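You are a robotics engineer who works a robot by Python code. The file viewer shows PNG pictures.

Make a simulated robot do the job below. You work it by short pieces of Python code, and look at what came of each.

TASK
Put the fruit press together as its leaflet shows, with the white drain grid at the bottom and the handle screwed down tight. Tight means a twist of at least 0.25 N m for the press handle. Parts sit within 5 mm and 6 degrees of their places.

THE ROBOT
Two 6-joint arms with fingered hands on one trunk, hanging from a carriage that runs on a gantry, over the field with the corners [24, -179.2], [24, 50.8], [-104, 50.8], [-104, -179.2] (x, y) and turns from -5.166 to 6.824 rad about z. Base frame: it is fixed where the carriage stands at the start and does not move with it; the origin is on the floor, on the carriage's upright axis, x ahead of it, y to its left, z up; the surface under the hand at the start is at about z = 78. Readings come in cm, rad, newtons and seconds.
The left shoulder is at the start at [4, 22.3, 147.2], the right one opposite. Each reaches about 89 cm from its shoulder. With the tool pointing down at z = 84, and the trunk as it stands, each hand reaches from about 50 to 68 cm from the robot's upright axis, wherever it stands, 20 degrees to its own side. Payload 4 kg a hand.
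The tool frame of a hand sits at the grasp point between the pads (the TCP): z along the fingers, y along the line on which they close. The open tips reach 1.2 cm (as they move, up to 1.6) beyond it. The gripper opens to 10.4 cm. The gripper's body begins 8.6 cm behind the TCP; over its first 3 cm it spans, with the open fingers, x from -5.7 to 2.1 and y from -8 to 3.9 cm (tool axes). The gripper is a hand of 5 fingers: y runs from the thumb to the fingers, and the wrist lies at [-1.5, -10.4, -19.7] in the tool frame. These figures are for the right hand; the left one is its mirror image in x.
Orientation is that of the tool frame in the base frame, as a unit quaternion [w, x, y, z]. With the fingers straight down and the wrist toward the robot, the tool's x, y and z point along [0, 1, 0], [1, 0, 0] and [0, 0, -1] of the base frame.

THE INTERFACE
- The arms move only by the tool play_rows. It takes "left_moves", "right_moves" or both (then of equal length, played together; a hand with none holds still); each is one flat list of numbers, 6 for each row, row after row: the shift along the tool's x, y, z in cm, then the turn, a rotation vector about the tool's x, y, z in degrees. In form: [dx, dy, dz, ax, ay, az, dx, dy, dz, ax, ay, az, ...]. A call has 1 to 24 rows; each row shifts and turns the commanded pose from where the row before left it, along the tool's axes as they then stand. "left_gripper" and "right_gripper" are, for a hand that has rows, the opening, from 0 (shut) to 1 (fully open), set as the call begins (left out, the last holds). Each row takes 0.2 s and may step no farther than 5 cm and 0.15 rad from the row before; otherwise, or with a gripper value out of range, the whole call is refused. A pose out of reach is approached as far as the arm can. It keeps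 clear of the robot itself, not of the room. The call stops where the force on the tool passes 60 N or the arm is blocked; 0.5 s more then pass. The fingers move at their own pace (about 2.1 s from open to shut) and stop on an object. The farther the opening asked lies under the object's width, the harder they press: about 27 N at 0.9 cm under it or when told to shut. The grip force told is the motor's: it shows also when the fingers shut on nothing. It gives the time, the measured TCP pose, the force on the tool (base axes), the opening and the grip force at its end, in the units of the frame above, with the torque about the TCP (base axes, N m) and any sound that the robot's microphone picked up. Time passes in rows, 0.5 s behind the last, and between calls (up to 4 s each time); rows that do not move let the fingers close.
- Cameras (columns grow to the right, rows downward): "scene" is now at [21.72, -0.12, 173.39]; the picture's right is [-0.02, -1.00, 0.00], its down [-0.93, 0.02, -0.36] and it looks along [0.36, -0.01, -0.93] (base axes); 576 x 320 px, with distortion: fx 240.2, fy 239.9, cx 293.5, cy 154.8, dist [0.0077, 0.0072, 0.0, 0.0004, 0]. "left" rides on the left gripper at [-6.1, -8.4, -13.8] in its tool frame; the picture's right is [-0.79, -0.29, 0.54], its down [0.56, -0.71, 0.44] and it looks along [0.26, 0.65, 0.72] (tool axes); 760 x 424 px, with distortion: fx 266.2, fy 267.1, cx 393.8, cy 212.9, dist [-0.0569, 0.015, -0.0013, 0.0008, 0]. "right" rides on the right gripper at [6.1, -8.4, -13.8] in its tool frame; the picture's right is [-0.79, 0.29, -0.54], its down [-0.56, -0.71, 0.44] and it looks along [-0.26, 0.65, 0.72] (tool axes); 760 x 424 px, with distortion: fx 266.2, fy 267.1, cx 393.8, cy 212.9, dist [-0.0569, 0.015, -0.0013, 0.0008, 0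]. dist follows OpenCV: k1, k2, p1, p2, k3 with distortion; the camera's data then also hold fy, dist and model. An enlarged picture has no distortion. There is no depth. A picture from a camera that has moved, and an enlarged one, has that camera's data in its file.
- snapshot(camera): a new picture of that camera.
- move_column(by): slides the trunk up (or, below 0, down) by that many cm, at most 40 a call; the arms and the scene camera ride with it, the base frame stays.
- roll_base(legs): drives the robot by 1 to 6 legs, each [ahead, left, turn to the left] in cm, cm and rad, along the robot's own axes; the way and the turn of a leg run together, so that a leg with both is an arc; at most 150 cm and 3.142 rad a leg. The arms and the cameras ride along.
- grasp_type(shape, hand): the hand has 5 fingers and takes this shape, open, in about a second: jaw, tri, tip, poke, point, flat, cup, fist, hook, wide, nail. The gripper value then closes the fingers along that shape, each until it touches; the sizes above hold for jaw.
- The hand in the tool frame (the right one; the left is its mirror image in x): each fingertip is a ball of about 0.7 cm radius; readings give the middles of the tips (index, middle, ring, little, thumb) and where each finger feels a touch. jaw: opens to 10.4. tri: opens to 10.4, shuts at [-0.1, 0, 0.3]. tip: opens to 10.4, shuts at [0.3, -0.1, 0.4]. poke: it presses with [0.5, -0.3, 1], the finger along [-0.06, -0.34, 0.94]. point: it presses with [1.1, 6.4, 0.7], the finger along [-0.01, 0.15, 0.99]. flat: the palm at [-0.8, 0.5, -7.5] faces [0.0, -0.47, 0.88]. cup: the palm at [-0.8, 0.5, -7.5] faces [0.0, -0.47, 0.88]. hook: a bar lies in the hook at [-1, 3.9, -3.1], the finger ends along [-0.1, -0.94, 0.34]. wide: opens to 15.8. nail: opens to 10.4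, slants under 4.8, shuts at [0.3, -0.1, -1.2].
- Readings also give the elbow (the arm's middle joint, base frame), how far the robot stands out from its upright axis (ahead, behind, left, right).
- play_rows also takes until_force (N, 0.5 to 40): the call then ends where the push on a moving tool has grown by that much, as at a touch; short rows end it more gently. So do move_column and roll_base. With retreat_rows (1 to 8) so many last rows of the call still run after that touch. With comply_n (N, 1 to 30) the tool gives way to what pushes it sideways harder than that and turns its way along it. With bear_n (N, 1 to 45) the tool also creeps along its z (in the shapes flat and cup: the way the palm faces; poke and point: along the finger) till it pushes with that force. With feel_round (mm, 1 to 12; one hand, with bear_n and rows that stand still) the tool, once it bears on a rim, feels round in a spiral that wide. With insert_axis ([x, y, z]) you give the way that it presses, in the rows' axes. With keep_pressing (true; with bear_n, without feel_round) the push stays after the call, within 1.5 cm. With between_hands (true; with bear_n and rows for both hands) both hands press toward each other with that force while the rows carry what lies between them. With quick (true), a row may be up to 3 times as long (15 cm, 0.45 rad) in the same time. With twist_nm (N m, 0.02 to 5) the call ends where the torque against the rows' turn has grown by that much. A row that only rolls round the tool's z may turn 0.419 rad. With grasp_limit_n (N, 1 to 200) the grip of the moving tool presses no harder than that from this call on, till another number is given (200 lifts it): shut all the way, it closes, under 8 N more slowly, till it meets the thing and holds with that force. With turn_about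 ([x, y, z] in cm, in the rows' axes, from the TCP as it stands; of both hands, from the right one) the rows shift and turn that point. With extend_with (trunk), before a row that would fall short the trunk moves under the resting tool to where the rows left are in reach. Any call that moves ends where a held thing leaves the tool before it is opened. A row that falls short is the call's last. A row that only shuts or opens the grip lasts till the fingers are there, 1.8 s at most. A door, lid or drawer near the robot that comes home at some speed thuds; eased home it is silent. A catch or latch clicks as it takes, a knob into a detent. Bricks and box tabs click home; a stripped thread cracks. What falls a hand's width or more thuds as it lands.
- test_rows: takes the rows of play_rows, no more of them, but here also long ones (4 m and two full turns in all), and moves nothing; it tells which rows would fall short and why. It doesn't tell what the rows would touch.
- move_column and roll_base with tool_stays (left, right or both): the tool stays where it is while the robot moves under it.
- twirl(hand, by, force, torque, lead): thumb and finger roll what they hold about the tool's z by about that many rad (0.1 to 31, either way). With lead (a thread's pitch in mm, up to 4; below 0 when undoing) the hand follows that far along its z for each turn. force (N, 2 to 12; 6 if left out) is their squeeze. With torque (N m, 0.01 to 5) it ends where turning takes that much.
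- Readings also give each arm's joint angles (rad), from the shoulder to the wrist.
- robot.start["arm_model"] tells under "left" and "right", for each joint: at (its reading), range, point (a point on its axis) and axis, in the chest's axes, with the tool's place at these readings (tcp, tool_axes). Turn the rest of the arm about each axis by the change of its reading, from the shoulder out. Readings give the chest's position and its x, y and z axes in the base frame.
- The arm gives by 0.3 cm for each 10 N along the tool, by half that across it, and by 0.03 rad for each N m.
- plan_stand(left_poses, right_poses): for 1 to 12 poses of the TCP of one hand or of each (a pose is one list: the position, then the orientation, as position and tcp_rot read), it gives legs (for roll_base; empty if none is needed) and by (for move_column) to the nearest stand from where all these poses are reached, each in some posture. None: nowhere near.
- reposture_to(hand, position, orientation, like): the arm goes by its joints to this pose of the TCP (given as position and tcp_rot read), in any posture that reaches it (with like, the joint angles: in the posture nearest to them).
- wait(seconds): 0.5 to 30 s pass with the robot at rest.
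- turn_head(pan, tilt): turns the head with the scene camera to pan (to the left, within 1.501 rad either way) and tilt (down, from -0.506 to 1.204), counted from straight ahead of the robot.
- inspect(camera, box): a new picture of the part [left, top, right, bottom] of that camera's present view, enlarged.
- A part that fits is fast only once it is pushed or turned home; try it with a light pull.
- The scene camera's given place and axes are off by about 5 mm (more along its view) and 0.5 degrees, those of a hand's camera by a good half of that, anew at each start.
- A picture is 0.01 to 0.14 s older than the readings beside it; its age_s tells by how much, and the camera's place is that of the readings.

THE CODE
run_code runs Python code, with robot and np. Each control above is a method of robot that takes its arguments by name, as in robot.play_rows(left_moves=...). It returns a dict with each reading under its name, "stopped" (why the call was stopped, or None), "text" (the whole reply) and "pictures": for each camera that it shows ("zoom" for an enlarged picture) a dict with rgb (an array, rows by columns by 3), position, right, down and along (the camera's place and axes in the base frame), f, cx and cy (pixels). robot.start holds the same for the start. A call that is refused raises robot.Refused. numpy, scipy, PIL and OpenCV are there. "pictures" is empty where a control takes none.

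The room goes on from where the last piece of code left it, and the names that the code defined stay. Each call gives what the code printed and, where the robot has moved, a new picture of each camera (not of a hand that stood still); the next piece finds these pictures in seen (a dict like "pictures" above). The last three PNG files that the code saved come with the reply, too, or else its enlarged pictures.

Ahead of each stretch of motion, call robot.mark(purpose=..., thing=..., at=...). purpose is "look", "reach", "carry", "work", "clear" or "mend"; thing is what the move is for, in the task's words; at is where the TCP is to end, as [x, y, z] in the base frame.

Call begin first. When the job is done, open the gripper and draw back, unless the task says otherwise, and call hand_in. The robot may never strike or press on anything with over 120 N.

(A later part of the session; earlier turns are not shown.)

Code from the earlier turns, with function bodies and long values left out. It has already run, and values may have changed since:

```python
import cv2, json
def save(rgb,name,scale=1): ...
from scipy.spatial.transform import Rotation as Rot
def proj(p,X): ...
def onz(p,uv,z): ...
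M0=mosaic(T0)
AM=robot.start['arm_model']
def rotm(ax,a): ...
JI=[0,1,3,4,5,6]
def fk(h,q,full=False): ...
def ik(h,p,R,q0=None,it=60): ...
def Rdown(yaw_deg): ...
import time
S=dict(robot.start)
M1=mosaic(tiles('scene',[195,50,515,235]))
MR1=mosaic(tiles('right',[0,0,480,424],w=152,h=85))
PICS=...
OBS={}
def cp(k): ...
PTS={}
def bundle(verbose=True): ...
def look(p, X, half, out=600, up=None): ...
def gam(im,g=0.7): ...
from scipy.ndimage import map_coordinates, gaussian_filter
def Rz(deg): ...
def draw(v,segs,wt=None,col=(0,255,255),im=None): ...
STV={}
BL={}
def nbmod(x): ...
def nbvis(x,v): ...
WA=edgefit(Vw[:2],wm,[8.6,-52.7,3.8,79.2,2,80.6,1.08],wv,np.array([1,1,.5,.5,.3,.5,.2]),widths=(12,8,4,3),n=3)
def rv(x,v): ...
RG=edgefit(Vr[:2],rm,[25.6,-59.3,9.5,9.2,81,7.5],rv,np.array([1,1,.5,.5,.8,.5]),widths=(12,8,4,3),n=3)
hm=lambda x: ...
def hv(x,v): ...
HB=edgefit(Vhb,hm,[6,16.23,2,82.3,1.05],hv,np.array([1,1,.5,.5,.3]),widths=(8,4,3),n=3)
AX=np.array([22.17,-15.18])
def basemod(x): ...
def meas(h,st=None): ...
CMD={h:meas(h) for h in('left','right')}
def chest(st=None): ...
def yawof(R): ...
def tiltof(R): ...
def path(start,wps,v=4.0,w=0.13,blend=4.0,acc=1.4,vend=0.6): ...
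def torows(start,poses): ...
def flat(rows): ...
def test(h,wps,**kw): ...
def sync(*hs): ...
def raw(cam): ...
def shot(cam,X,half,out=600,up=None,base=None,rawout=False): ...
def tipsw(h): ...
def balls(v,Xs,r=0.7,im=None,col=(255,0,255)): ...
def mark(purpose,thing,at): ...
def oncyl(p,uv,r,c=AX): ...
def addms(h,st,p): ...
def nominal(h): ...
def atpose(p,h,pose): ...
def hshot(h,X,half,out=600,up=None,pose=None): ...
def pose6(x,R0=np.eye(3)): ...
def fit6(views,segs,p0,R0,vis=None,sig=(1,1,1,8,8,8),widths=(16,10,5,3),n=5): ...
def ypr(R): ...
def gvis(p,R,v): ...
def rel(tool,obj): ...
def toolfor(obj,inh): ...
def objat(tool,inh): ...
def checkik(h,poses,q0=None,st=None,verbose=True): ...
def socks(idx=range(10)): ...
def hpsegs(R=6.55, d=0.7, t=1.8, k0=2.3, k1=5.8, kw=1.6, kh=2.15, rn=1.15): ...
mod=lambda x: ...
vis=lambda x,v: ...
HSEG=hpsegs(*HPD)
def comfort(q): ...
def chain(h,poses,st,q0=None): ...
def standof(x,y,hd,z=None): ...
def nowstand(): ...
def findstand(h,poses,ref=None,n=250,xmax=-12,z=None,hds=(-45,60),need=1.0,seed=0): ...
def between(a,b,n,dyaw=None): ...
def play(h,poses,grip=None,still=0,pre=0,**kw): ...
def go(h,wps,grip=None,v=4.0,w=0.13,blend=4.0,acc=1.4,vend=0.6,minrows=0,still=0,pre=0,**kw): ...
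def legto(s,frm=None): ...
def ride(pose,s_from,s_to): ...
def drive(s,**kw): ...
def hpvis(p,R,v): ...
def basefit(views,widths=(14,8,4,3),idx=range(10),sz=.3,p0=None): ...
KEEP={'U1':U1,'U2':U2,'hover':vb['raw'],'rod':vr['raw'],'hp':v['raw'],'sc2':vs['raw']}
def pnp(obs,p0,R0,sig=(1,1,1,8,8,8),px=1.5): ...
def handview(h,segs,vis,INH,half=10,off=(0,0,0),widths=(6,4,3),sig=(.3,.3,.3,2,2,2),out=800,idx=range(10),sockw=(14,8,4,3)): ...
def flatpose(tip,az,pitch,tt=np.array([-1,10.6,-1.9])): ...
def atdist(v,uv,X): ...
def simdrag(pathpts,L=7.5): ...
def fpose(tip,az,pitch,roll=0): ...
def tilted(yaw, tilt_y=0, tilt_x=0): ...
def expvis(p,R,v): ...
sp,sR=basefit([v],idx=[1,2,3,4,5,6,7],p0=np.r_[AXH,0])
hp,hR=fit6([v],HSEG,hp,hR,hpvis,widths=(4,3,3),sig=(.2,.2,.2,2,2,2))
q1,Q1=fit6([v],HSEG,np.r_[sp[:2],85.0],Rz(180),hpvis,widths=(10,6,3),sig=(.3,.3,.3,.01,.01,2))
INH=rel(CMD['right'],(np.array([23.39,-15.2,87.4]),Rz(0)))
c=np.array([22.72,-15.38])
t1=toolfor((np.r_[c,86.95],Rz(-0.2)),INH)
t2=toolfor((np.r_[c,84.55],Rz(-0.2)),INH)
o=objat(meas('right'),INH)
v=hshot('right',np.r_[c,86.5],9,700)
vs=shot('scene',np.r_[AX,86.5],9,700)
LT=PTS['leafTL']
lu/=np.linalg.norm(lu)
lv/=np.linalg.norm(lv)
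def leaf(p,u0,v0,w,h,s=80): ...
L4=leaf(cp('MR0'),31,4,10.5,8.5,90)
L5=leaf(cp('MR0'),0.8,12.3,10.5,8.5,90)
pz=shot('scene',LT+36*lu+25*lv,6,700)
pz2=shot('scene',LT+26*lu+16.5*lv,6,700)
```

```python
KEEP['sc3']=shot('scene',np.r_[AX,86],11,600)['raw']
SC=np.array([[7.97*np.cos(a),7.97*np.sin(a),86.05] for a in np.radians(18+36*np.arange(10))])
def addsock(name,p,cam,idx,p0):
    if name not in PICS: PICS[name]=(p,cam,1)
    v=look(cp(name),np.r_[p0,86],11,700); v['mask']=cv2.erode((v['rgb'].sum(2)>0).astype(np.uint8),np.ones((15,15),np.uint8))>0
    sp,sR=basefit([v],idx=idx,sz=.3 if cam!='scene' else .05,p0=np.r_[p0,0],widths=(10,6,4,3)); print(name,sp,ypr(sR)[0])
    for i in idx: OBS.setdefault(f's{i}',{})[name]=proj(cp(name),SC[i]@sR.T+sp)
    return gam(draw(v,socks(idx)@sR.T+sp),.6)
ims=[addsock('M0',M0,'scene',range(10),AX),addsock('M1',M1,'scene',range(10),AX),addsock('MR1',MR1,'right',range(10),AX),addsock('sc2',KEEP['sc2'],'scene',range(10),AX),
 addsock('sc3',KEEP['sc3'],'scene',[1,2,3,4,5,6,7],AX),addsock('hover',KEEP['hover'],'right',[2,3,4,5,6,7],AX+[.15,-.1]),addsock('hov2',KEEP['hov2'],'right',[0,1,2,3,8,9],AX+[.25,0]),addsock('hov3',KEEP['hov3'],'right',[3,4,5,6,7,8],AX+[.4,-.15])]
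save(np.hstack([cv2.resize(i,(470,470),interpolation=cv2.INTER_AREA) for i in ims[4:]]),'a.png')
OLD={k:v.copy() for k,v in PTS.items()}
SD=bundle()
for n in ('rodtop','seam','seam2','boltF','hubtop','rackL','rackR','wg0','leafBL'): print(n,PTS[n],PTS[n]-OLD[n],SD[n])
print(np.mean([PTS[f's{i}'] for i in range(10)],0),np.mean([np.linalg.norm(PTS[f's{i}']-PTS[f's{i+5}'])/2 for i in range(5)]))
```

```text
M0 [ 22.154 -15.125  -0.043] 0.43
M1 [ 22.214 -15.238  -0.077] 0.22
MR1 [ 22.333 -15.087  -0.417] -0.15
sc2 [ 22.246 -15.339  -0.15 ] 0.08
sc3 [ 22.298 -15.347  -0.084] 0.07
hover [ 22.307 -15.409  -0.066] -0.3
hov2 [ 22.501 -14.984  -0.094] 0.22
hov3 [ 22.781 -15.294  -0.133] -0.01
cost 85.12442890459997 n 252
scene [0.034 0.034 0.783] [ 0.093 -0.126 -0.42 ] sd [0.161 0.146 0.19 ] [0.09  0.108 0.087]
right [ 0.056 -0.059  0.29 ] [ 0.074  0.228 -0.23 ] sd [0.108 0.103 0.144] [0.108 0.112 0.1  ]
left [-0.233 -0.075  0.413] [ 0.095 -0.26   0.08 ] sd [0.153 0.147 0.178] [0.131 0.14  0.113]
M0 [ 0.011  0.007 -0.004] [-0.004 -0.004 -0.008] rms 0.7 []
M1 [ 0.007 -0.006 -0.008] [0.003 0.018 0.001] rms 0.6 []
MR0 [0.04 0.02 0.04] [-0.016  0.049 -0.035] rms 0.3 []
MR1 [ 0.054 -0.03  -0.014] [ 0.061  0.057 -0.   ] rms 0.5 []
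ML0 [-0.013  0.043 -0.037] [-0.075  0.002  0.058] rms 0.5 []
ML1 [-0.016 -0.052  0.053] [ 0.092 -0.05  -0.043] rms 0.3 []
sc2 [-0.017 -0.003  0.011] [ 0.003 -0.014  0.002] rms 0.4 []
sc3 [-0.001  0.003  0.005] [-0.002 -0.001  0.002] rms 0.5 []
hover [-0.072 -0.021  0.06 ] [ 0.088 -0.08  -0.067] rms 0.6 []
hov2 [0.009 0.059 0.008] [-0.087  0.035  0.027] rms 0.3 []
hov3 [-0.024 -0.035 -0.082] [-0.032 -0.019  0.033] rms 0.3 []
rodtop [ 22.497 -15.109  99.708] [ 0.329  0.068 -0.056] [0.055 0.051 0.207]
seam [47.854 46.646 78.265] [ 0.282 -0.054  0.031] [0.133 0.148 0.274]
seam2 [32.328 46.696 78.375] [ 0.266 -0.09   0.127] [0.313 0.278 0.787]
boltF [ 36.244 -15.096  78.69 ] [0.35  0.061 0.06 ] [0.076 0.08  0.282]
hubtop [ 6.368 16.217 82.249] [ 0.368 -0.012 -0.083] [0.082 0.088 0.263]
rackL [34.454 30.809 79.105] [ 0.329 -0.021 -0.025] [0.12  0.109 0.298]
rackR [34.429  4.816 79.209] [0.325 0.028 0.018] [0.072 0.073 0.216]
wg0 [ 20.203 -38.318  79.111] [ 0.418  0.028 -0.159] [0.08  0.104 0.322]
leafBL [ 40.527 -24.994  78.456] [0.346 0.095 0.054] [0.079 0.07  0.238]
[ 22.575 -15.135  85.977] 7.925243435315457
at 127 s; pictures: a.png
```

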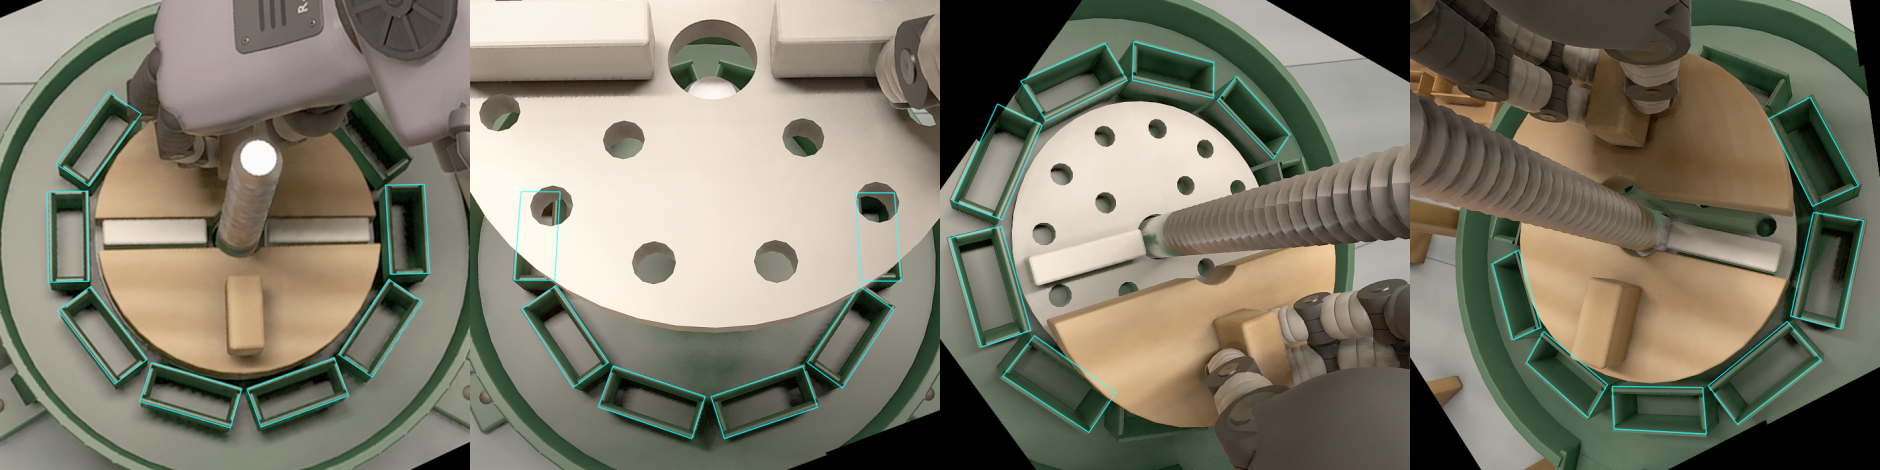

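```python
AX=np.array([22.51,-15.18]); ZT=78.15
for d in (STV,BL):
    for k in d: d[k]=d[k].copy(); d[k][0]+=0.33
for k in STV: STV[k][3]=ZT+11+(1.05 if k in 'BC' else 0)
WA[0]+=.4; RG[0]+=.42; HB[0]+=.36
def sdbox(c,R,dim):
    c=np.array(c,float);h=np.array(dim,float)/2
    def f(X):
        q=np.abs((X-c)@R)-h; return np.linalg.norm(np.maximum(q,0),axis=-1)+np.minimum(q.max(-1),0)
    return f
def sdcyl(c,r,z0,z1):
    c=np.array(c[:2],float)
    def f(X):
        q=np.stack([np.linalg.norm(X[...,:2]-c,axis=-1)-r,np.abs(X[...,2]-(z0+z1)/2)-(z1-z0)/2],-1); return np.linalg.norm(np.maximum(q,0),axis=-1)+np.minimum(q.max(-1),0)
    return f
def sdun(*fs): return lambda X: np.min([f(X) for f in fs],0)
def sdnb(c,R):   # c: centre of the underside
    return sdun(sdbox(c+R@[0,0,1.75],R,[10.4,2.6,3.5]),*[sdbox(c+R@[x,0,4],R,[l,2.6,1]) for x,l in((0,2.5),(4.58,1.25),(-4.58,1.25))])
OB={'table':sdbox([32,40,ZT-2],np.eye(3),[62.5,235,4]),'pan':sdcyl(AX,12.05,83.5,86.05),'spout':sdbox([9,AX[1],84.7],np.eye(3),[3.5,4.2,2.4]),'rod':sdcyl(AX,1.0,84,99.75),
 'plates':sdun(sdcyl(AX,6.6,84,86.8),sdbox([*AX,87.8],np.eye(3),[11.5,1.5,2.2])),'rack':sdbox([34.4,17.8,79.7],np.eye(3),[12,30,3.1]),'tray':sdbox([52.5,10.2,79.7],np.eye(3),[18.5,18,3]),
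 'wall':lambda X:63-X[...,0],'dispenser':sdbox([22,55,83.5],np.eye(3),[12,13,11]),'sill':sdbox([60,110,95],np.eye(3),[12,110,30]),
 'washer':sdcyl(WA,3.8,ZT,80.6),'ring':sdcyl(RG,9.3,ZT,80.6),'handle':sdun(sdcyl(HB,2,ZT,82.3),sdbox([HB[0],HB[1],80.2],Rz(87.3),[21.8,2.8,2.8]))}
ln=np.cross(lu,lv); OB['leaflet']=sdbox(LT+[.33,0,0]+21*lu+15.1*lv,np.stack([lu,lv,ln],1),[42,30.2,0.6])
for k,x in STV.items(): OB['st'+k]=sdbox([x[0],x[1],x[3]-5.5],Rz(x[2]),[3.6,1.2,11])
for k in('dA','dB'): OB[k]=sdbox([*BL[k][:2],ZT+2.25],Rz(BL[k][2]),[10.4,2.6,4.5])
for k in('n1','n2'): OB[k]=sdnb(np.r_[BL[k][:2],ZT],Rz(BL[k][2]))
def caps(pts,rs,step=0.5):
    out=[]
    for (a,ra),(b,rb) in zip(zip(pts[:-1],rs[:-1]),zip(pts[1:],rs[1:])):
        a=np.array(a,float);b=np.array(b,float); n=int(np.linalg.norm(b-a)/step)+1
        for t in np.linspace(0,1,n+1): out.append([*(a+t*(b-a)),ra+t*(rb-ra)])
    return out
def handmodel(h,shape,w):
    y=w/2+0.7; t=(y-1.0)/3.1; L=lambda a,b: np.array(a,float)+t*(np.array(b,float)-np.array(a,float)); parts={}
    fing=lambda x0,x1,dz=0:[[x0,y,.38],[x0,*L([2.1,-.9],[4.42,-1.26])],[(x0+x1)/2,*L([2.9,-3.5],[4.15,-3.94])],[x1,2.06,-7.7+dz]]
    parts['index']=caps(fing(0.58+0.11*t*3.1,1.3),[.7,.8,.92,1.1])
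    fold=lambda x,dz:[[x+.1,-.6,-5.3+dz],[x,-.1,-3.23+dz],[x,2.92+dz*.6,-3.23+dz],[x,2.06+dz,-7.7+dz]]
    parts['middle']=caps(fing(-.93,-1.0) if shape=='tri' else fold(-1.06,0),[.7,.8,.92,1.1])
    parts['folded']=caps(fold(-2.85,-.3),[.7,.8,.92,1.05])+caps(fold(-4.8,-1.1),[.7,.75,.85,.95])
    parts['thumb']=caps([[0,-y,.27],[-.2,*L([-2.2,-1.3],[-4.8,-1.6])],[.25,*L([-3.9,-5.5],[-5.2,-6])],[.3,-3.8,-9.5]],[.8,1.0,1.35,1.75])
    pal=[]
    for x in(0.7,-1.8,-4.2): pal+=caps([[x,1.8,-8.7],[x*.8-.3,-2,-12.2],[x*.5-.7,-5.5,-14.8]],[1.7,2.4,2.7],1)
    parts['palm']=pal+caps([[-1.5,-6,-15.3],[-1.5,-10.4,-19.7]],[3.7,4.6],1)
    parts['camera']=caps([[6.1,-8.4,-13.8],[6.5,-9.7,-15.2],[2,-7.5,-16]],[1.9,2.0,.8],1)
    A=np.vstack([np.array(v) for v in parts.values()]); names=np.concatenate([[k]*len(v) for k,v in parts.items()])
    if h=='left': A[:,0]*=-1
    return A,names
def armspheres(h,q,st):
    c,A=st; _,_,pj,aj=fk(h,q,True); pj=c+pj@A.T; aj=aj@A.T
    fa=pj[3]+aj[3]*((pj[4]-pj[3])@aj[3]); d=fa-pj[4]; d/=np.linalg.norm(d)
    return np.array(caps([pj[2],pj[3],fa],[6,4.5,4.2],2)+caps([fa+1.0*d,pj[4]-1.0*d],[4.6,4.6],2))
def clear(h,poses,shape='tri',w=3,skip=(),held=None,arm=None,top=4,parts=None):
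    A,names=handmodel(h,shape,w); res={}
    if held is not None: A=np.vstack([A,held]); names=np.r_[names,['HELD']*len(held)]
    if arm is not None: st,q=arm
    for i,(p,R) in enumerate(poses):
        X=A[:,:3]@R.T+p; r=A[:,3]; nm=names
        if arm is not None:
            q,e,_=ik(h,st[1].T@(p-st[0]),st[1].T@R,q,it=30); B=armspheres(h,q,st); X=np.vstack([X,B[:,:3]]); r=np.r_[r,B[:,3]]; nm=np.r_[nm,['arm']*len(B)]
        for k,f in OB.items():
            if k in skip: continue
            d=f(X)-r; j=d.argmin()
            if k not in res or d[j]<res[k][0]: res[k]=(round(float(d[j]),2),str(nm[j]),i)
    return sorted(res.items(),key=lambda kv:kv[1][0])[:top]
def gpose(h,c,R,d,z,side=1,lean=0,roll=0):
    # grasp across a bar's width; c,R bar frame (x along); the hand stands d toward side*x, its index side toward the middle
    ex=-side*R[:,0]*(1 if h=='right' else -1); ez=np.array([0,0,-1.]); Rt=np.stack([ex,np.cross(ez,ex),ez],1)
    Rt=Rt@rotm([0,1,0],np.radians(lean)*(1 if h=='right' else -1))@rotm([1,0,0],-np.radians(roll))
    return np.r_[c[:2]+side*d*R[:2,0],z],Rt
cn2=np.r_[BL['n2'][:2],ZT]; Rn2=Rz(BL['n2'][2])
for d in(2.7,3.3,3.8):
    for lean in(0,12,20):
        g=gpose('left',cn2,Rn2,d,ZT+3.3,-1,lean)
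        pl=[gpose('left',np.r_[AX+[0,sy*2.6],86.8],np.eye(3),d,86.8+3.3,1,lean) for sy in(1,-1)]
        print(d,lean,round(yawof(g[1])),clear('left',[g],w=4,skip=['n2'],top=2),'| fingers in',clear('left',[pl[0]],w=3.2,top=1),'thumb in',clear('left',[pl[1]],w=3.2,top=1))
```

```text
2.7 0 15 [('stH', (-0.88, 'thumb', 0)), ('rack', (-0.4, 'middle', 0))] | fingers in [('rod', (-0.6, 'index', 0))] thumb in [('rod', (-0.07, 'thumb', 0))]
2.7 12 15 [('rack', (-0.46, 'middle', 0)), ('stH', (-0.34, 'thumb', 0))] | fingers in [('plates', (-0.07, 'middle', 0))] thumb in [('plates', (0.14, 'thumb', 0))]
2.7 20 15 [('rack', (-0.5, 'middle', 0)), ('stH', (0.31, 'thumb', 0))] | fingers in [('plates', (-0.18, 'middle', 0))] thumb in [('plates', (0.15, 'thumb', 0))]
3.3 0 15 [('stH', (-0.81, 'thumb', 0)), ('rack', (-0.4, 'index', 0))] | fingers in [('rod', (-0.03, 'index', 0))] thumb in [('plates', (0.13, 'thumb', 0))]
3.3 12 15 [('rack', (-0.31, 'index', 0)), ('stH', (0.22, 'thumb', 0))] | fingers in [('plates', (-0.07, 'middle', 0))] thumb in [('plates', (0.14, 'thumb', 0))]
3.3 20 15 [('rack', (-0.39, 'middle', 0)), ('stH', (0.82, 'thumb', 0))] | fingers in [('plates', (-0.18, 'middle', 0))] thumb in [('plates', (0.15, 'thumb', 0))]
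3.8 0 15 [('rack', (-0.51, 'index', 0)), ('stH', (-0.43, 'thumb', 0))] | fingers in [('plates', (0.12, 'index', 0))] thumb in [('plates', (0.13, 'thumb', 0))]
3.8 12 15 [('rack', (-0.44, 'index', 0)), ('stH', (0.7, 'thumb', 0))] | fingers in [('plates', (-0.07, 'middle', 0))] thumb in [('plates', (0.14, 'thumb', 0))]
3.8 20 15 [('rack', (-0.43, 'index', 0)), ('stH', (1.24, 'thumb', 0))] | fingers in [('plates', (-0.18, 'middle', 0))] thumb in [('plates', (0.15, 'thumb', 0))]
at 127 s; pictures: none, as the robot has not moved
```

```python
cs=np.array([onz(cp('M0'),u,79.2) for u in [(214,621),(690,616),(690,423),(235,430)]]); print(cs)
print([onz(cp('M0'),u,81.1).round(1) for u in [(602,559),(673,590),(224,564),(605,441),(673,470)]])
OB['rack']=sdun(sdbox([34.45,17.8,78.7],np.eye(3),[11.3,28.8,1.1]),sdbox([31.05,17.8,80.1],np.eye(3),[2,27,2.2]),sdbox([37.9,17.8,80.1],np.eye(3),[2,27,2.2]))
cn1=np.r_[BL['n1'][:2],ZT]; Rn1=Rz(BL['n1'][2])
g2=gpose('right',cn2,Rn2,3.7,ZT+3.3,-1,6); g1=gpose('right',cn1,Rn1,2.7,ZT+3.3,-1,8); g1b=gpose('right',cn1,Rn1,2.7,ZT+3.3,1,8)
for n,g in(('n2',g2),('n1',g1),('n1b',g1b)): print(n,g[0],yawof(g[1]),clear('right',[g],w=4,skip=[n[:2]]))
pR=gpose('right',np.r_[AX+[0,-2.6],86.8],np.eye(3),3.7,90.1,1,6); pL=gpose('right',np.r_[AX+[0,2.6],86.8],np.eye(3),2.7,90.1,1,8)
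print(clear('right',[pR],w=3.2,top=2),clear('right',[pL],w=3.2,top=2))
up=lambda g,dz:(g[0]+[0,0,dz],g[1])
sa,m=findstand('right',[g2,up(g2,14)],xmax=-3,hds=(0,120)); print('n2 pick',sa,m)
sb,m=findstand('right',[g2,up(g2,14),up(pR,6),pR],xmax=-3,hds=(0,120),ref=sa); print('n2 both',sb,m)
sc,m=findstand('right',[up(pR,6),pR],xmax=-3,hds=(0,120),ref=sa); print('n2 place',sc,m)
sd,m=findstand('right',[g1,up(g1,14)],xmax=-3,hds=(0,120),ref=sc); print('n1 pick',sd,m)
se,m=findstand('right',[g1b,up(g1b,14)],xmax=-3,hds=(-30,120),ref=sc); print('n1b pick',se,m)
```

```text
[[28.508 32.33  79.2  ]
 [28.419  3.008 79.2  ]
 [40.361  3.012 79.2  ]
 [40.29  32.386 79.2  ]]
[array([31.7,  8.3, 81.1]), array([29.8,  4. , 81.1]), array([31.7, 31.5, 81.1]), array([38.9,  8.3, 81.1]), array([37. ,  4. , 81.1])]
n2 [25.347  2.901 81.45 ] -164.67503263504724 [('stH', (0.6, 'index', 0)), ('rack', (1.02, 'thumb', 0)), ('table', (2.12, 'middle', 0)), ('n1', (2.95, 'folded', 0))]
n1 [18.15  15.176 81.45 ] 176.84276253284239 [('stG', (0.78, 'palm', 0)), ('table', (2.09, 'middle', 0)), ('handle', (5.64, 'middle', 0)), ('stC', (6.86, 'camera', 0))]
n1b [17.853  9.784 81.45 ] -3.157237467157602 [('table', (2.09, 'middle', 0)), ('stH', (2.19, 'palm', 0)), ('n2', (3.53, 'folded', 0)), ('stI', (5.42, 'palm', 0))]
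[('plates', (0.02, 'middle', 0)), ('rod', (1.13, 'index', 0))] [('plates', (0.13, 'thumb', 0)), ('rod', (0.88, 'thumb', 0))]
n2 pick [-11.918 -11.633  79.023] 0.9695908186617638
n2 both [-15.704 -25.645  42.657] -5.1482798317785745
n2 place [-16.982 -30.69   62.416] 1.0063645228545992
n1 pick [-18.343 -16.631  84.572] 0.9997773032214707
n1b pick [-27.148 -29.017  72.296] 1.0052046580856215
at 127 s; pictures: none, as the robot has not moved
```

```python
def brot(a,th):
    K=np.array([[0,-a[2],a[1]],[a[2],0,-a[0]],[-a[1],a[0],0]]); return np.eye(3)+np.sin(th)[:,None,None]*K+(1-np.cos(th))[:,None,None]*(K@K)
def bik(h,P_,Rw,q,it=14):
    m=AM[h]; lo=np.array(m['range'])[:,0];hi=np.array(m['range'])[:,1]; N=len(P_); q=q.copy()
    for k in range(it+1):
        R=np.tile(np.eye(3),(N,1,1)); t=np.zeros((N,3)); ps=[];axs=[]
        for i in JI:
            p=np.array(m['point'][i]);a=np.array(m['axis'][i]);a/=np.linalg.norm(a)
            ps.append(R@p+t);axs.append(R@a); Ri=brot(a,q[:,i]-m['at'][i]); t=np.einsum('nij,nj->ni',R,p-Ri@p)+t; R=R@Ri
        Pt=R@np.array(m['tcp'])+t; Rt=R@np.array(m['tool_axes']).T
        e=np.hstack([P_-Pt,25*Rot.from_matrix(Rw@Rt.transpose(0,2,1)).as_rotvec()])
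        if k==it: break
        ps=np.stack(ps,1);axs=np.stack(axs,1); J=np.concatenate([np.cross(axs,Pt[:,None]-ps),25*axs],2)
        dq=np.linalg.solve(J@J.transpose(0,2,1)+0.7*np.eye(6),(J@e[...,None]))[...,0]; n=np.abs(dq).max(1,keepdims=True)
        q[:,JI]+=dq*np.minimum(1,0.4/np.maximum(n,1e-9)); q=np.clip(q,lo,hi); q[:,5]=np.minimum(q[:,5],-0.02)
    return q,np.linalg.norm(e,axis=1)
def bcomfort(q):
    return np.min([(q[:,1]+0.40)/0.25,(1.3-q[:,1])/0.3,(2.51-q[:,3])/0.2,(q[:,3]-0.3)/0.4,(2.0-abs(q[:,5]))/0.2,(abs(q[:,5])-0.15)/0.25,(3.0-abs(q[:,6]))/0.25,(2.86-abs(q[:,4]))/0.25,(q[:,0]+1.15)/0.3],0)
gx=np.arange(6,73,4.);gy=np.arange(-68,9,4.);gz=np.arange(-66,-25,5.);gw=np.arange(-180,181,15.)
t0=time.time(); XX=np.stack(np.meshgrid(gx,gy,gz,indexing='ij'),-1).reshape(-1,3); TAB=np.zeros((len(XX),len(gw))); QT=np.zeros((len(XX),len(gw),7))
for j,yw in enumerate(gw):
    a=np.radians(yw); q=np.tile([0.0,0.3,0,1.5,0.7*np.sin(a),-1.0-0.35*abs(a),-a*0.85+0.3],(len(XX),1))
    q,e=bik('right',XX,np.tile(Rdown(yw),(len(XX),1,1)),q,it=16); TAB[:,j]=np.where(e<0.15,np.minimum(bcomfort(q),2),np.minimum(bcomfort(q),0)-np.minimum(e/2,3)); QT[:,j]=q
TAB=TAB.reshape(len(gx),len(gy),len(gz),len(gw)); QT=QT.reshape(len(gx),len(gy),len(gz),len(gw),7); print(time.time()-t0)
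for dz in (-56,-46,-36):
    print('dz',dz); k=list(gz).index(dz)
    for y in(-12,-20,-28,-36,-44,-52):
        print(' y',y,*[f"x{x}:{(lambda o:f'[{int(o.min())},{int(o.max())}]' if len(o) else '-')(gw[TAB[list(gx).index(x),list(gy).index(y),k]>0.8]):12s}" for x in(22,30,38,46,54,62)])
```

```text
6.7786431312561035
dz -56
 y -12 x22:-            x30:[75,90]      x38:[60,105]     x46:[60,120]     x54:[45,105]     x62:[30,60]     
 y -20 x22:[30,105]     x30:[15,105]     x38:[15,105]     x46:[15,105]     x54:[0,90]       x62:[-15,60]    
 y -28 x22:[-30,105]    x30:[-30,105]    x38:[-45,105]    x46:[-120,105]   x54:[-105,90]    x62:[-45,45]    
 y -36 x22:[-120,120]   x30:[-120,105]   x38:[-120,105]   x46:[-135,105]   x54:[-105,75]    x62:[-45,30]    
 y -44 x22:[-120,135]   x30:[-120,120]   x38:[-120,105]   x46:[-135,90]    x54:[-90,45]     x62:[-45,0]     
 y -52 x22:[-120,135]   x30:[-120,105]   x38:[-135,105]   x46:[-120,60]    x54:[-75,30]     x62:-           
dz -46
 y -12 x22:-            x30:-            x38:-            x46:[75,75]      x54:[60,90]      x62:[45,90]     
 y -20 x22:-            x30:[60,75]      x38:[30,75]      x46:[15,75]      x54:[15,90]      x62:[0,90]      
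 y -28 x22:[105,120]    x30:[-15,105]    x38:[-30,90]     x46:[-30,90]     x54:[-105,90]    x62:[-90,75]    
 y -36 x22:[-90,135]    x30:[-90,105]    x38:[-90,90]     x46:[-90,90]     x54:[-105,90]    x62:[-90,60]    
 y -44 x22:[-90,-60]    x30:[-90,120]    x38:[-90,90]     x46:[-105,90]    x54:[-120,75]    x62:[-75,45]    
 y -52 x22:[-105,-90]   x30:[-90,-60]    x38:[-90,90]     x46:[-105,90]    x54:[-120,45]    x62:[-75,15]    
dz -36
 y -12 x22:-            x30:-            x38:-            x46:-            x54:[60,60]      x62:[45,90]     
 y -20 x22:-            x30:-            x38:-            x46:[30,45]      x54:[15,60]      x62:[0,75]      
 y -28 x22:-            x30:[105,105]    x38:[60,90]      x46:[-30,75]     x54:[-45,60]     x62:[-90,75]    
 y -36 x22:-            x30:-            x38:[-60,90]     x46:[-75,75]     x54:[-75,75]     x62:[-105,75]   
 y -44 x22:-            x30:-            x38:[-60,-30]    x46:[-60,75]     x54:[-90,75]     x62:[-105,60]   
 y -52 x22:-            x30:-            x38:[-75,-60]    x46:[-75,75]     x54:[-90,75]     x62:[-90,30]
at 127 s; pictures: none, as the robot has not moved
```

```python
GO=np.array([-25,-95,76.]); GS=np.array([92,175,50])
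def rebuild(skip=()):
    global SDF
    X=np.stack(np.meshgrid(*[GO[i]+np.arange(GS[i]) for i in range(3)],indexing='ij'),-1).reshape(-1,3); D=np.full(len(X),30.)
    for k,f in OB.items():
        if k not in skip: D=np.minimum(D,f(X))
    SDF=D.reshape(GS)
def sdf(X): return map_coordinates(SDF,(X.reshape(-1,3)-GO).T,order=1,mode='nearest').reshape(X.shape[:-1])
def tabc(h,Q):   # Q: (...,4) rel x,y,dz,yaw
    Q=np.array(Q,float); s=1 if h=='right' else -1
    c=np.stack([(Q[:,0]-gx[0])/4,(s*Q[:,1]-gy[0])/4,(Q[:,2]-gz[0])/5,(s*Q[:,3]+180)/15]); return map_coordinates(TAB,c,order=1,mode='constant',cval=-3)
def torel(P4,s,cz):
    d=Rz(-s[2])[:2,:2]@(np.array(P4[:2])-s[:2]); return np.array([d[0],d[1],P4[2]-cz,(P4[3]-s[2]+180)%360-180])
def toworld(Q,s,cz):
    Q=np.atleast_2d(Q); s=np.atleast_2d(s); a=np.radians(s[:,2]); c,n=np.cos(a),np.sin(a)
    return np.stack([s[:,0]+c*Q[:,0]-n*Q[:,1],s[:,1]+n*Q[:,0]+c*Q[:,1],Q[:,2]+cz,Q[:,3]+s[:,2]],1)
def arc(s0,s1,n):
    a,l,th=legto(s1,s0); t=np.linspace(0,1,n); th_=th*t+1e-9
    dx=(np.sin(th_)*a-(1-np.cos(th_))*l)/th_*t; dy=((1-np.cos(th_))*a+np.sin(th_)*l)/th_*t
    return np.column_stack([s0[:2]+np.stack([dx,dy],1)@Rz(s0[2])[:2,:2].T,s0[2]+np.degrees(th_)])
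def p4(g): return np.r_[g[0],yawof(g[1])]
def plan(h,P0,P1,need,s0=None,cz=None,held=None,w=3.5,hds=(-75,110),xmax=-8,seed=0,margin=1.5,iters=28,pop=130,cneed=0.95,other=True,nxt=None):
    s0=nowstand() if s0 is None else np.asarray(s0,float); cz=chest()[0][2] if cz is None else cz; rg=np.random.default_rng(seed)
    A,_=handmodel(h,'tri',w); A=A[::3]
    if held is not None: A=np.vstack([A,held])
    oh='left' if h=='right' else 'right'; Ao,_=handmodel(oh,'tri',8); Ao=Ao[::8]; c0,A0=chest(); Xo=((Ao[:,:3]@CMD[oh][1].T+CMD[oh][0])-c0)@A0
    r0=torel(P0,s0,cz); r0[3]=r0[3]; lin=lambda a,b,n:a+np.linspace(0,1,n)[:,None]*(b-a)
    at=lambda a,b:(lambda t:t+(0.8 if t>0.03 else 0))(max(np.linalg.norm((b-a)[:3])/18,abs(b[3]-a[3])/38))
    def ev(x,mode,full=False):
        s1=x[:3] if mode!='stay' else s0; r1=torel(P1,s1,cz); rm={'free':x[3:],'first':r0,'last':r1,'stay':x[3:]}[mode]
        pen=10*max(0,s1[0]-xmax)+10*max(0,s1[1]-48)+5*max(0,hds[0]-s1[2],s1[2]-hds[1])
        Q=np.vstack([lin(r0,rm,9),lin(rm,r1,9)]); cf=tabc(h,Q); cn=tabc(h,[torel(n,s1,cz) for n in need]+[r1])
        pen+=25*np.maximum(0,cneed-cn).max()+25*np.maximum(0,min(0.7,cf[0])-cf).max()
        sa=arc(s0,s1,12); Wp=np.vstack([toworld(Q[:9],s0,cz),toworld(np.tile(rm,(12,1)),sa,cz),toworld(Q[9:],s1,cz)])
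        a=np.radians(Wp[:,3:4]); c,n=np.cos(a),np.sin(a)
        X=np.stack([Wp[:,0:1]-n*A[:,0]+c*A[:,1],Wp[:,1:2]+c*A[:,0]+n*A[:,1],Wp[:,2:3]-A[:,2]],-1); d=(sdf(X)-A[:,3]).min(1)
        need_d=np.minimum(margin,np.maximum(d[0]+np.linalg.norm(Wp[:,:3]-Wp[0,:3],axis=1)*0.25,0)); need_d=np.minimum(need_d,np.maximum(d[-1]+np.linalg.norm(Wp[:,:3]-Wp[-1,:3],axis=1)*0.25,0))
        pen+=8*np.maximum(0,need_d-d).max()
        if other:
            a=np.radians(sa[::2,2:3]); c,n=np.cos(a),np.sin(a)
            Xw=np.stack([sa[::2,0:1]+c*Xo[:,0]-n*Xo[:,1],sa[::2,1:2]+n*Xo[:,0]+c*Xo[:,1],np.tile(Xo[:,2]+cz,(len(a),1))],-1); pen+=8*max(0,4-(sdf(Xw)-Ao[:,3]).min())
        bt=np.hypot(np.linalg.norm(s1[:2]-s0[:2])/22,(s1[2]-s0[2])/30); bt+=1.3*(bt>0.02)
        L=np.linalg.norm(np.diff(Wp[:,:3],axis=0),axis=1).sum(); Y=np.abs(np.diff(Wp[:,3])).sum()
        cost=at(r0,rm)+at(rm,r1)+bt+0.08*L+0.01*Y+pen
        if nxt is not None: cost+=0.5*np.hypot(np.linalg.norm(s1[:2]-nxt[:2])/22,(s1[2]-nxt[2])/30)
        if full: return dict(mode=mode,s=s1.copy(),M=toworld(rm,s0,cz)[0],M1=toworld(rm,s1,cz)[0],P0=toworld(r0,s0,cz)[0],P1=toworld(r1,s1,cz)[0],cost=cost,pen=pen,L=L,d=d.min(),cn=cn.min(),cf=cf.min())
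        return cost
    sg=1 if h=='right' else -1; out=[]
    for mode in('stay','first','last','free'):
        X=[]
        for i in range(pop*3):
            hd=rg.uniform(*hds); s=np.r_[np.array(P1[:2])-Rz(hd)[:2,:2]@[rg.uniform(25,58),-sg*rg.uniform(20,50)],hd] if i%3 else s0+rg.normal(size=3)*[8,8,12]
            t=rg.uniform(); X.append(np.r_[s,r0*(1-t)+t*torel(P1,s if mode!='stay' else s0,cz)+rg.normal(size=4)*[3,3,2,8]])
        X=np.array(X); C=np.array([ev(x,mode) for x in X])
        for k in range(iters if mode=='free' else iters//2):
            i=np.argsort(C)[:pop//5]; X=X[i];C=C[i]; n=pop-len(X)
            Y=X[rg.integers(0,max(3,len(X)//3),n)]+0.7*(X[rg.integers(0,len(X),n)]-X[rg.integers(0,len(X),n)])+rg.normal(size=(n,7))*np.array([1,1,1.5,1,1,.5,3])*(1.5*0.88**k)
            X=np.vstack([X,Y]); C=np.r_[C,[ev(y,mode) for y in Y]]
        out.append(ev(X[C.argmin()],mode,True))
    out.sort(key=lambda o:o['cost']); o=out[0]
    print(o['mode'],'stand',o['s'].round(1),'M',o['M'].round(1),'->',o['M1'].round(1),{k:round(float(o[k]),2) for k in('cost','pen','L','d','cn','cf')},[(q['mode'],round(float(q['cost']),1)) for q in out[1:]])
    return o
t0=time.time(); rebuild(); p0,R0=CMD['right']
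pl=plan('right',np.r_[p0+[1,0,4.5],yawof(R0)],p4(up(g2,11.5)),[p4(g2),p4(up(g2,5))]); print(time.time()-t0)
```

```text
free stand [ -8.1 -26.4  86.5] M [ 27.2 -15.4  93.   92.3] -> [  8.5  12.9  93.  154.9] {'cost': 10.84, 'pen': 0.0, 'L': 55.61, 'd': 1.89, 'cn': 0.95, 'cf': 0.95} [('first', 10.8), ('last', 11.3), ('stay', 199.7)]
8.145426750183105
at 127 s; pictures: none, as the robot has not moved
```

```python
import inspect as _insp
def plan_stay(h,P0,P1,need,s0=None,cz=None,hds=(-75,110),xmax=-8,seed=0,cneed=0.95,nxt=None):
    # straight hand path P0->P1, the base driving under the resting hand at fraction t of it
    s0=nowstand() if s0 is None else np.asarray(s0,float); cz=chest()[0][2] if cz is None else cz; rg=np.random.default_rng(seed)
    P0=np.array(P0,float); P1=np.array(P1,float); lin=lambda a,b,n:a+np.linspace(0,1,n)[:,None]*(b-a); best=None
    r0=torel(P0,s0,cz); P0[3]=r0[3]+s0[2]
    def trl(W_,Sa):
        a=np.radians(Sa[:,2]);c,n=np.cos(a),np.sin(a);d=W_[:,:2]-Sa[:,:2]; return np.stack([c*d[:,0]+n*d[:,1],-n*d[:,0]+c*d[:,1],W_[:,2]-cz,W_[:,3]-Sa[:,2]],1)
    def ev(x,full=False):
        s1=x[:3]; r1=torel(P1,s1,cz); E=P1.copy(); E[3]=r1[3]+s1[2]; t=np.clip(x[3],0,1); u=np.clip(x[4],0,1); M=P0+t*(E-P0); M[3]=P0[3]+u*(E[3]-P0[3])
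        Q=np.vstack([trl(lin(P0,M,6),np.tile(s0,(6,1))),trl(np.tile(M,(9,1)),arc(s0,s1,9)),trl(lin(M,E,6),np.tile(s1,(6,1)))]); cf=tabc(h,Q); cn=tabc(h,[torel(n,s1,cz) for n in need]+[r1])
        pen=10*max(0,s1[0]-xmax)+10*max(0,s1[1]-48)+5*max(0,hds[0]-s1[2],s1[2]-hds[1])+25*np.maximum(0,cneed-cn).max()+25*np.maximum(0,min(0.7,cf[0])-cf).max()
        bt=1.3+1.6*np.hypot(np.linalg.norm(s1[:2]-s0[:2])/22,(s1[2]-s0[2])/30); at=lambda a,b:(lambda t:t+(0.8 if t>0.03 else 0))(max(np.linalg.norm((b-a)[:3])/18,abs(b[3]-a[3])/38))
        L=np.linalg.norm((E-P0)[:3]); cost=at(P0,M)+at(M,E)+bt+0.08*L+0.01*abs(E[3]-P0[3])+pen
        if nxt is not None: cost+=0.5*np.hypot(np.linalg.norm(s1[:2]-nxt[:2])/22,(s1[2]-nxt[2])/30)
        return dict(mode='stays',s=s1.copy(),M=M,M1=M,P0=P0,P1=E,cost=cost,pen=pen,L=L,cn=cn.min(),cf=cf.min()) if full else cost
    sg=1 if h=='right' else -1; X=[]
    for i in range(500):
        hd=rg.uniform(*hds); X.append(np.r_[P1[:2]-Rz(hd)[:2,:2]@[rg.uniform(25,58),-sg*rg.uniform(20,50)],hd,rg.uniform(-.2,1.2,2)])
    X=np.array(X); C=np.array([ev(x) for x in X])
    for k in range(25):
        i=np.argsort(C)[:25]; X=X[i];C=C[i]; n=100
        Y=X[rg.integers(0,8,n)]+0.7*(X[rg.integers(0,25,n)]-X[rg.integers(0,25,n)])+rg.normal(size=(n,5))*np.array([1,1,1.5,.1,.1])*(1.5*0.88**k)
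        X=np.vstack([X,Y]); C=np.r_[C,[ev(y) for y in Y]]
    o=ev(X[C.argmin()],True); print('stays stand',o['s'].round(1),'M',o['M'].round(1),{k:round(float(o[k]),2) for k in('cost','pen','L','cn','cf')}); return o
pl2=plan_stay('right',np.r_[p0+[1.5,0,4.5],yawof(R0)],p4(up(g2,11.5)),[p4(g2),p4(up(g2,5))])
```

```text
stays stand [ -8.  -46.3  99. ] M [ 27.5 -11.9  93.   91.6] {'cost': 14.14, 'pen': 1.33, 'L': 18.2, 'cn': 0.94, 'cf': 0.66}
at 127 s; pictures: none, as the robot has not moved
```

```python
def P2(p): return np.array(p[:3],float),Rdown(p[3])
def ywps(a,b,Rb=None):
    # waypoints from 4-pose a to b keeping the unwrapped sense of turn
    n=max(1,int(np.ceil(abs(b[3]-a[3])/100))); w=[P2(a+(b-a)*k/n) for k in range(1,n+1)]
    if Rb is not None: w[-1]=(w[-1][0],Rb)
    return w
def transfer(h,o,first,last,grip=None,pre=0,v=4.0,w=0.14,m1=None,m2=None,blend=6,grip2=None):
    # first: waypoints up to P0; last: waypoints from P1 on (last[0] is P1 with its true orientation)
    if m1: mark(*m1)
    if o['mode']=='stay':
        return go(h,first+ywps(o['P0'],o['M'])+ywps(o['M'],o['P1'],last[0][1])+last[1:],grip=grip,pre=pre,v=v,w=w,acc=2,blend=blend)
    mv=np.linalg.norm(o['M']-o['P0'])>1
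    r=go(h,first+(ywps(o['P0'],o['M']) if mv else []),grip=grip,pre=pre,v=v,w=w,acc=2,blend=blend) if (first or mv) else None
    if r and r['stopped']: return r
    if m2: mark(*m2)
    r=drive(o['s'],**({'tool_stays':h} if o['mode']=='stays' else {}))
    if r['stopped']: return r
    a=p4(CMD[h]); a[3]+=round((o['M1'][3]-a[3])/360)*360; b=o['P1'].copy(); b[:3]=last[0][0]
    return go(h,ywps(a,b,last[0][1])+last[1:],grip=grip2,v=v,w=w,acc=2,blend=blend)
for lean,roll in((6,0),(10,0),(10,4),(14,0)):
    g=gpose('right',cn2,Rn2,3.7,ZT+3.25,-1,lean,roll); print(lean,roll,clear('right',[up(g,z) for z in(0,1,2,3,4,6)],w=3.7,skip=['n2','table'],top=2))
g2=gpose('right',cn2,Rn2,3.7,ZT+3.25,-1,9,3)
W_=arc(nowstand(),pl['s'],8); print([clear('right',[ride(P2(pl['P0']),nowstand(),s)],arm=(standof(*s),np.array(S['right_joint angles'])),top=1)[0] for s in W_])
```

```text
6 0 [('stH', (0.66, 'index', 4)), ('rack', (1.09, 'thumb', 0))]
10 0 [('stH', (0.73, 'index', 0)), ('rack', (1.08, 'thumb', 0))]
10 4 [('rack', (0.9, 'thumb', 0)), ('stH', (1.0, 'index', 3))]
14 0 [('stH', (0.84, 'index', 0)), ('rack', (1.08, 'thumb', 0))]
[('rod', (2.23, 'index', 0)), ('rod', (2.48, 'thumb', 0)), ('stH', (3.63, 'index', 0)), ('stH', (2.91, 'index', 0)), ('stH', (3.19, 'thumb', 0)), ('stH', (5.99, 'thumb', 0)), ('rod', (7.76, 'arm', 0)), ('rod', (7.58, 'arm', 0))]
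at 127 s; pictures: none, as the robot has not moved
```

```python
p0,R0=CMD['right']
r=transfer('right',pl,[(p0+[0.3,0,2],R0),(pl['M'][:3],R0)],[up(g2,10.5)],grip=0.3,pre=3,grip2=0.35,m1=('clear','second half plate',pl['M'][:3]),m2=('reach','notched bar',g2[0]))
def nbsegs(): return nbmod(np.array([0,0,0,4.5,10.35,2.6,4.5,2.6,2.7,0.98]))
NSEG=nbsegs()
def nbv(p,R,v):
    vv={'position':R.T@(v['position']-p)}; return nbvis(np.array([0,0,0,4.5,10.35,2.6,4.5]),vv)
v=hshot('right',cn2+[0,0,2.5],8,600); vs=shot('scene',cn2+[0,0,2.5],8,600)
bp,bR=fit6([v,vs],NSEG,cn2,Rn2,nbv,sig=(.5,.5,.05,.01,.01,2),widths=(8,5,3)); print(cn2,bp,ypr(bR))
save(np.hstack([gam(draw(x,NSEG@bR.T+bp,nbv(bp,bR,x))) for x in(v,vs)]),'a.png')
```

```text
[r t=129.6] p=[ 27.2  -15.25  92.92] err=[ 0.03  0.11 -0.12] rot=[ 0.   -0.11  0.11] yaw=91.7 F=[-0.3, 0.2, 0.3] T=[0.03, -0.02, -0.03] w=3.24 gf=0.0
stand [ -7.92 -26.28  87.93] wanted [ -8.09 -26.4   86.45] None {'left': array([-36.68,  24.18, 115.66]), 'right': array([ 7.52, 13.37, 92.96])} []
[r t=134.8] p=[25.32  2.81 91.82] err=[-0.03 -0.09 -0.08] rot=[-0.1  0.  -0. ] yaw=-165.2 F=[0.4, -0.2, -0.3] T=[-0.02, -0.02, -0.04] w=3.56 gf=0.0
[26.325 -0.667 78.15 ] [26.407 -0.589 78.208] [-74.74   0.    -0.  ]
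at 135 s; pictures: scene, right, left, a.png
```

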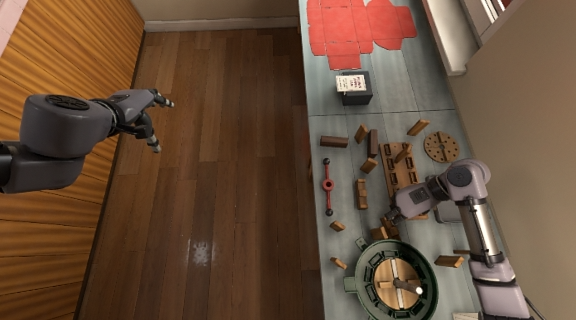

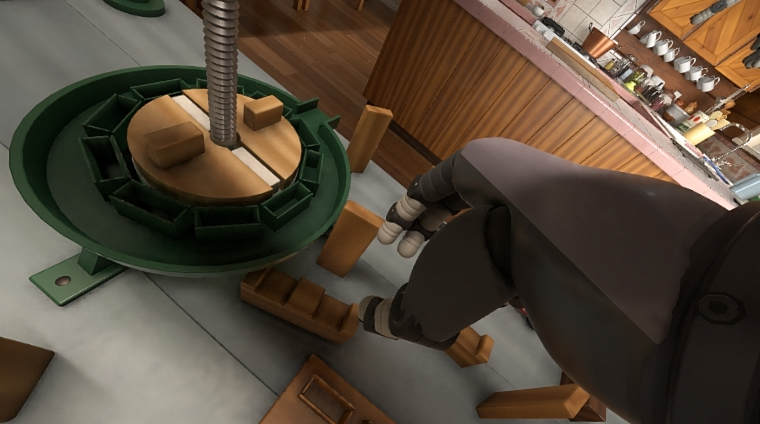

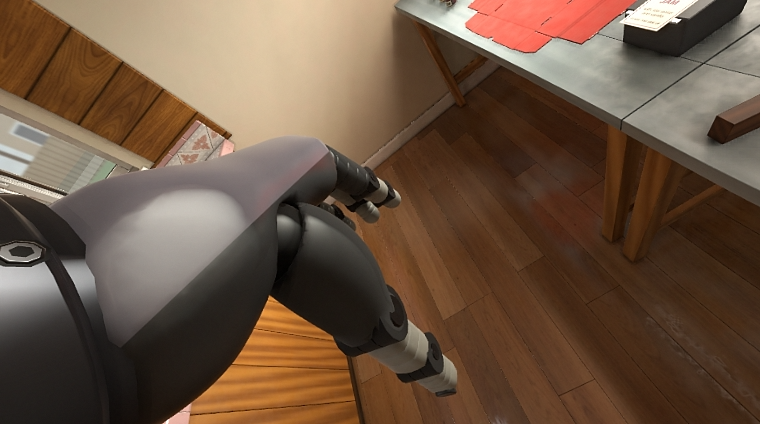

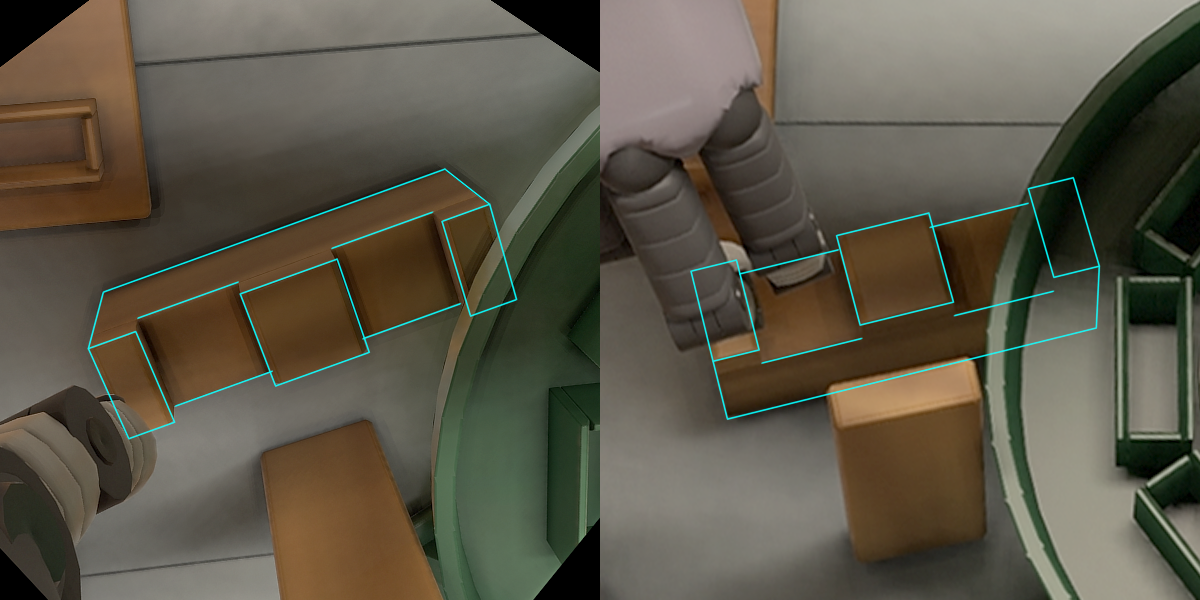

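```python
g2=gpose('right',bp,bR,3.7,ZT+3.25,-1,9,3)
r=go('right',[g2],v=2,until_force=3)
if not r['stopped']:
    r=play('right',[],grip=0.0,still=1); print(r['right_fingertips'])
    INH=rel(CMD['right'],(bp,bR)); p0,R0=CMD['right']; d=-bR[:,0]
    del OB['n2']
    mark('carry','notched bar',pR[0])
    r=go('right',[(p0+3.2*d+[0,0,.3],R0),(p0+3.6*d+[0,0,3],R0),(p0+3.6*d+[0,0,13.5],R0)],v=2.5,blend=1.5)
    v,(op,oR)=handview('right',NSEG,nbv,INH,half=8,off=(0,0,2.5),widths=(14,9,5,3),sig=(.5,.5,.5,5,5,5),out=700)
    print(op,ypr(oR),rel(CMD['right'],(op,oR))[0],INH[0])
    save(gam(draw(v,NSEG@oR.T+op,nbv(op,oR,v))),'a.png')
```

```text
[r t=139.5] p=[25.34  2.87 81.6 ] err=[-0.09 -0.11  0.2 ] rot=[-0.1   0.    0.06] yaw=-165.2 F=[0.2, -0.1, -0.8] T=[0.01, 0.02, 0.03] w=3.56 gf=0.1
[r t=141.3] p=[25.37  2.92 81.57] err=[-0.02 -0.01  0.07] rot=[-0.21 -0.03 -0.13] yaw=-165.3 F=[-0.6, -0.3, 0.8] T=[-0.02, -0.03, -0.02] w=1.79 gf=26.8 right_touch: [[0.68, 1.23, 0.43], [-1.01, 1.18, 0.29], -, -, [-0.2, -1.32, 0.3]]
[[0.71, 1.59, 0.4], [-1.0, 1.65, 0.33], [-2.52, -0.66, -6.22], [-4.17, -0.92, -6.73], [-0.06, -1.78, 0.39]]
Traceback (most recent call last):
  File "code84", line 9, in <module>
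    r=go('right',[(p0+3.2*d+[0,0,.3],R0),(p0+3.6*d+[0,0,3],R0),(p0+3.6*d+[0,0,13.5],R0)],v=2.5,blend=1.5)
  File "code37", line 11, in go
    if e>0.3: raise Exception(f'own IK check fails: {e:.2f}')
              ^^^^^^^^^^^^^^^^^^^^^^^^^^^^^^^^^^^^^^^^^^^^^^^
Exception: own IK check fails: 1.04
at 141 s; pictures: scene, right
```

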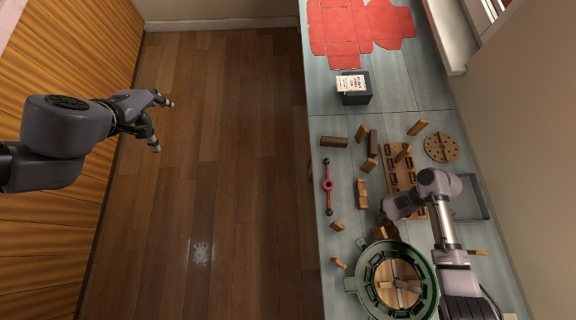

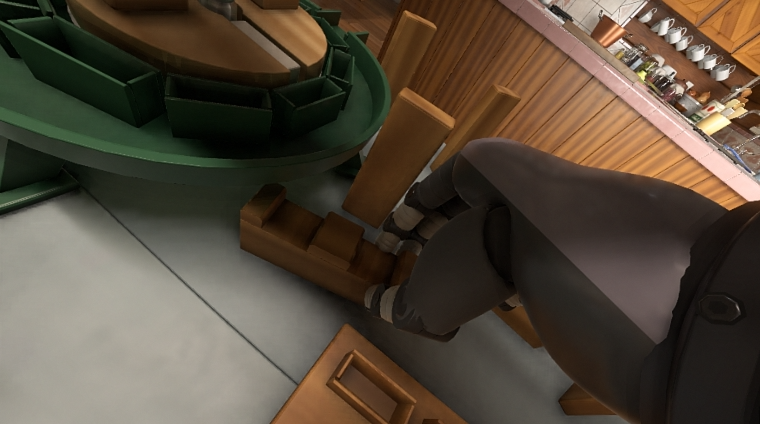

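```python
def heldspheres(INH,dim,c=(0,0,0),r=None):
    dim=np.array(dim,float); r=r or dim.min()/2; n=np.maximum(1,np.ceil((dim-2*r)/(1.1*r)).astype(int)+1)
    g=np.stack(np.meshgrid(*[np.linspace(-(dim[i]/2-r),dim[i]/2-r,n[i]) if dim[i]>2*r+.01 else [0] for i in range(3)],indexing='ij'),-1).reshape(-1,3)+c
    return np.column_stack([g@INH[1].T+INH[0],np.full(len(g),r*1.2)])
HELD=heldspheres(INH,[10.4,2.6,4.5],(0,0,2.25)); rebuild()
print(ypr(bR),yawof(CMD['right'][1]))
tR=toolfor((np.r_[AX+[0,-2.6],86.8],Rz(180)),INH); print(tR[0],yawof(tR[1]))
for z in (88,90,92,94): checkik('right',[(np.r_[(p0+3.6*d)[:2],z],R0)])
P0_=np.r_[(p0+3.6*d)[:2]+[1.5,0],91.0,yawof(R0)-4]
pl=plan('right',P0_,np.r_[tR[0]+[2.5,-3,2.8],yawof(tR[1])+8],[p4(tR)],held=HELD)
```

```text
[-74.74   0.    -0.  ] -165.2488104695584
[ 26.169 -17.712  90.127] 89.49097501728734
ik: margin 0.02 err 0.00 maxstep 0.17 [ 0.09  0.39  0.    1.63  1.09 -1.98 -1.59]
ik: margin 0.00 err 0.00 maxstep 0.24 [ 0.08  0.42  0.    1.7   1.14 -2.   -1.53]
ik: margin 0.00 err 0.49 maxstep 0.30 [ 0.08  0.46  0.    1.76  1.2  -2.01 -1.47]
ik: margin 0.00 err 0.90 maxstep 0.36 [ 0.08  0.49  0.    1.81  1.26 -2.01 -1.4 ]
free stand [-11.6 -31.8  65.5] M [ 25.3   1.9  95.2 177.9] -> [ 29.9 -18.4  95.2 155.4] {'cost': 8.95, 'pen': 0.0, 'L': 30.58, 'd': 1.39, 'cn': 0.96, 'cf': 0.79} [('last', 13.8), ('first', 18.5), ('stay', 242.9)]
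at 141 s; pictures: none, as the robot has not moved
```

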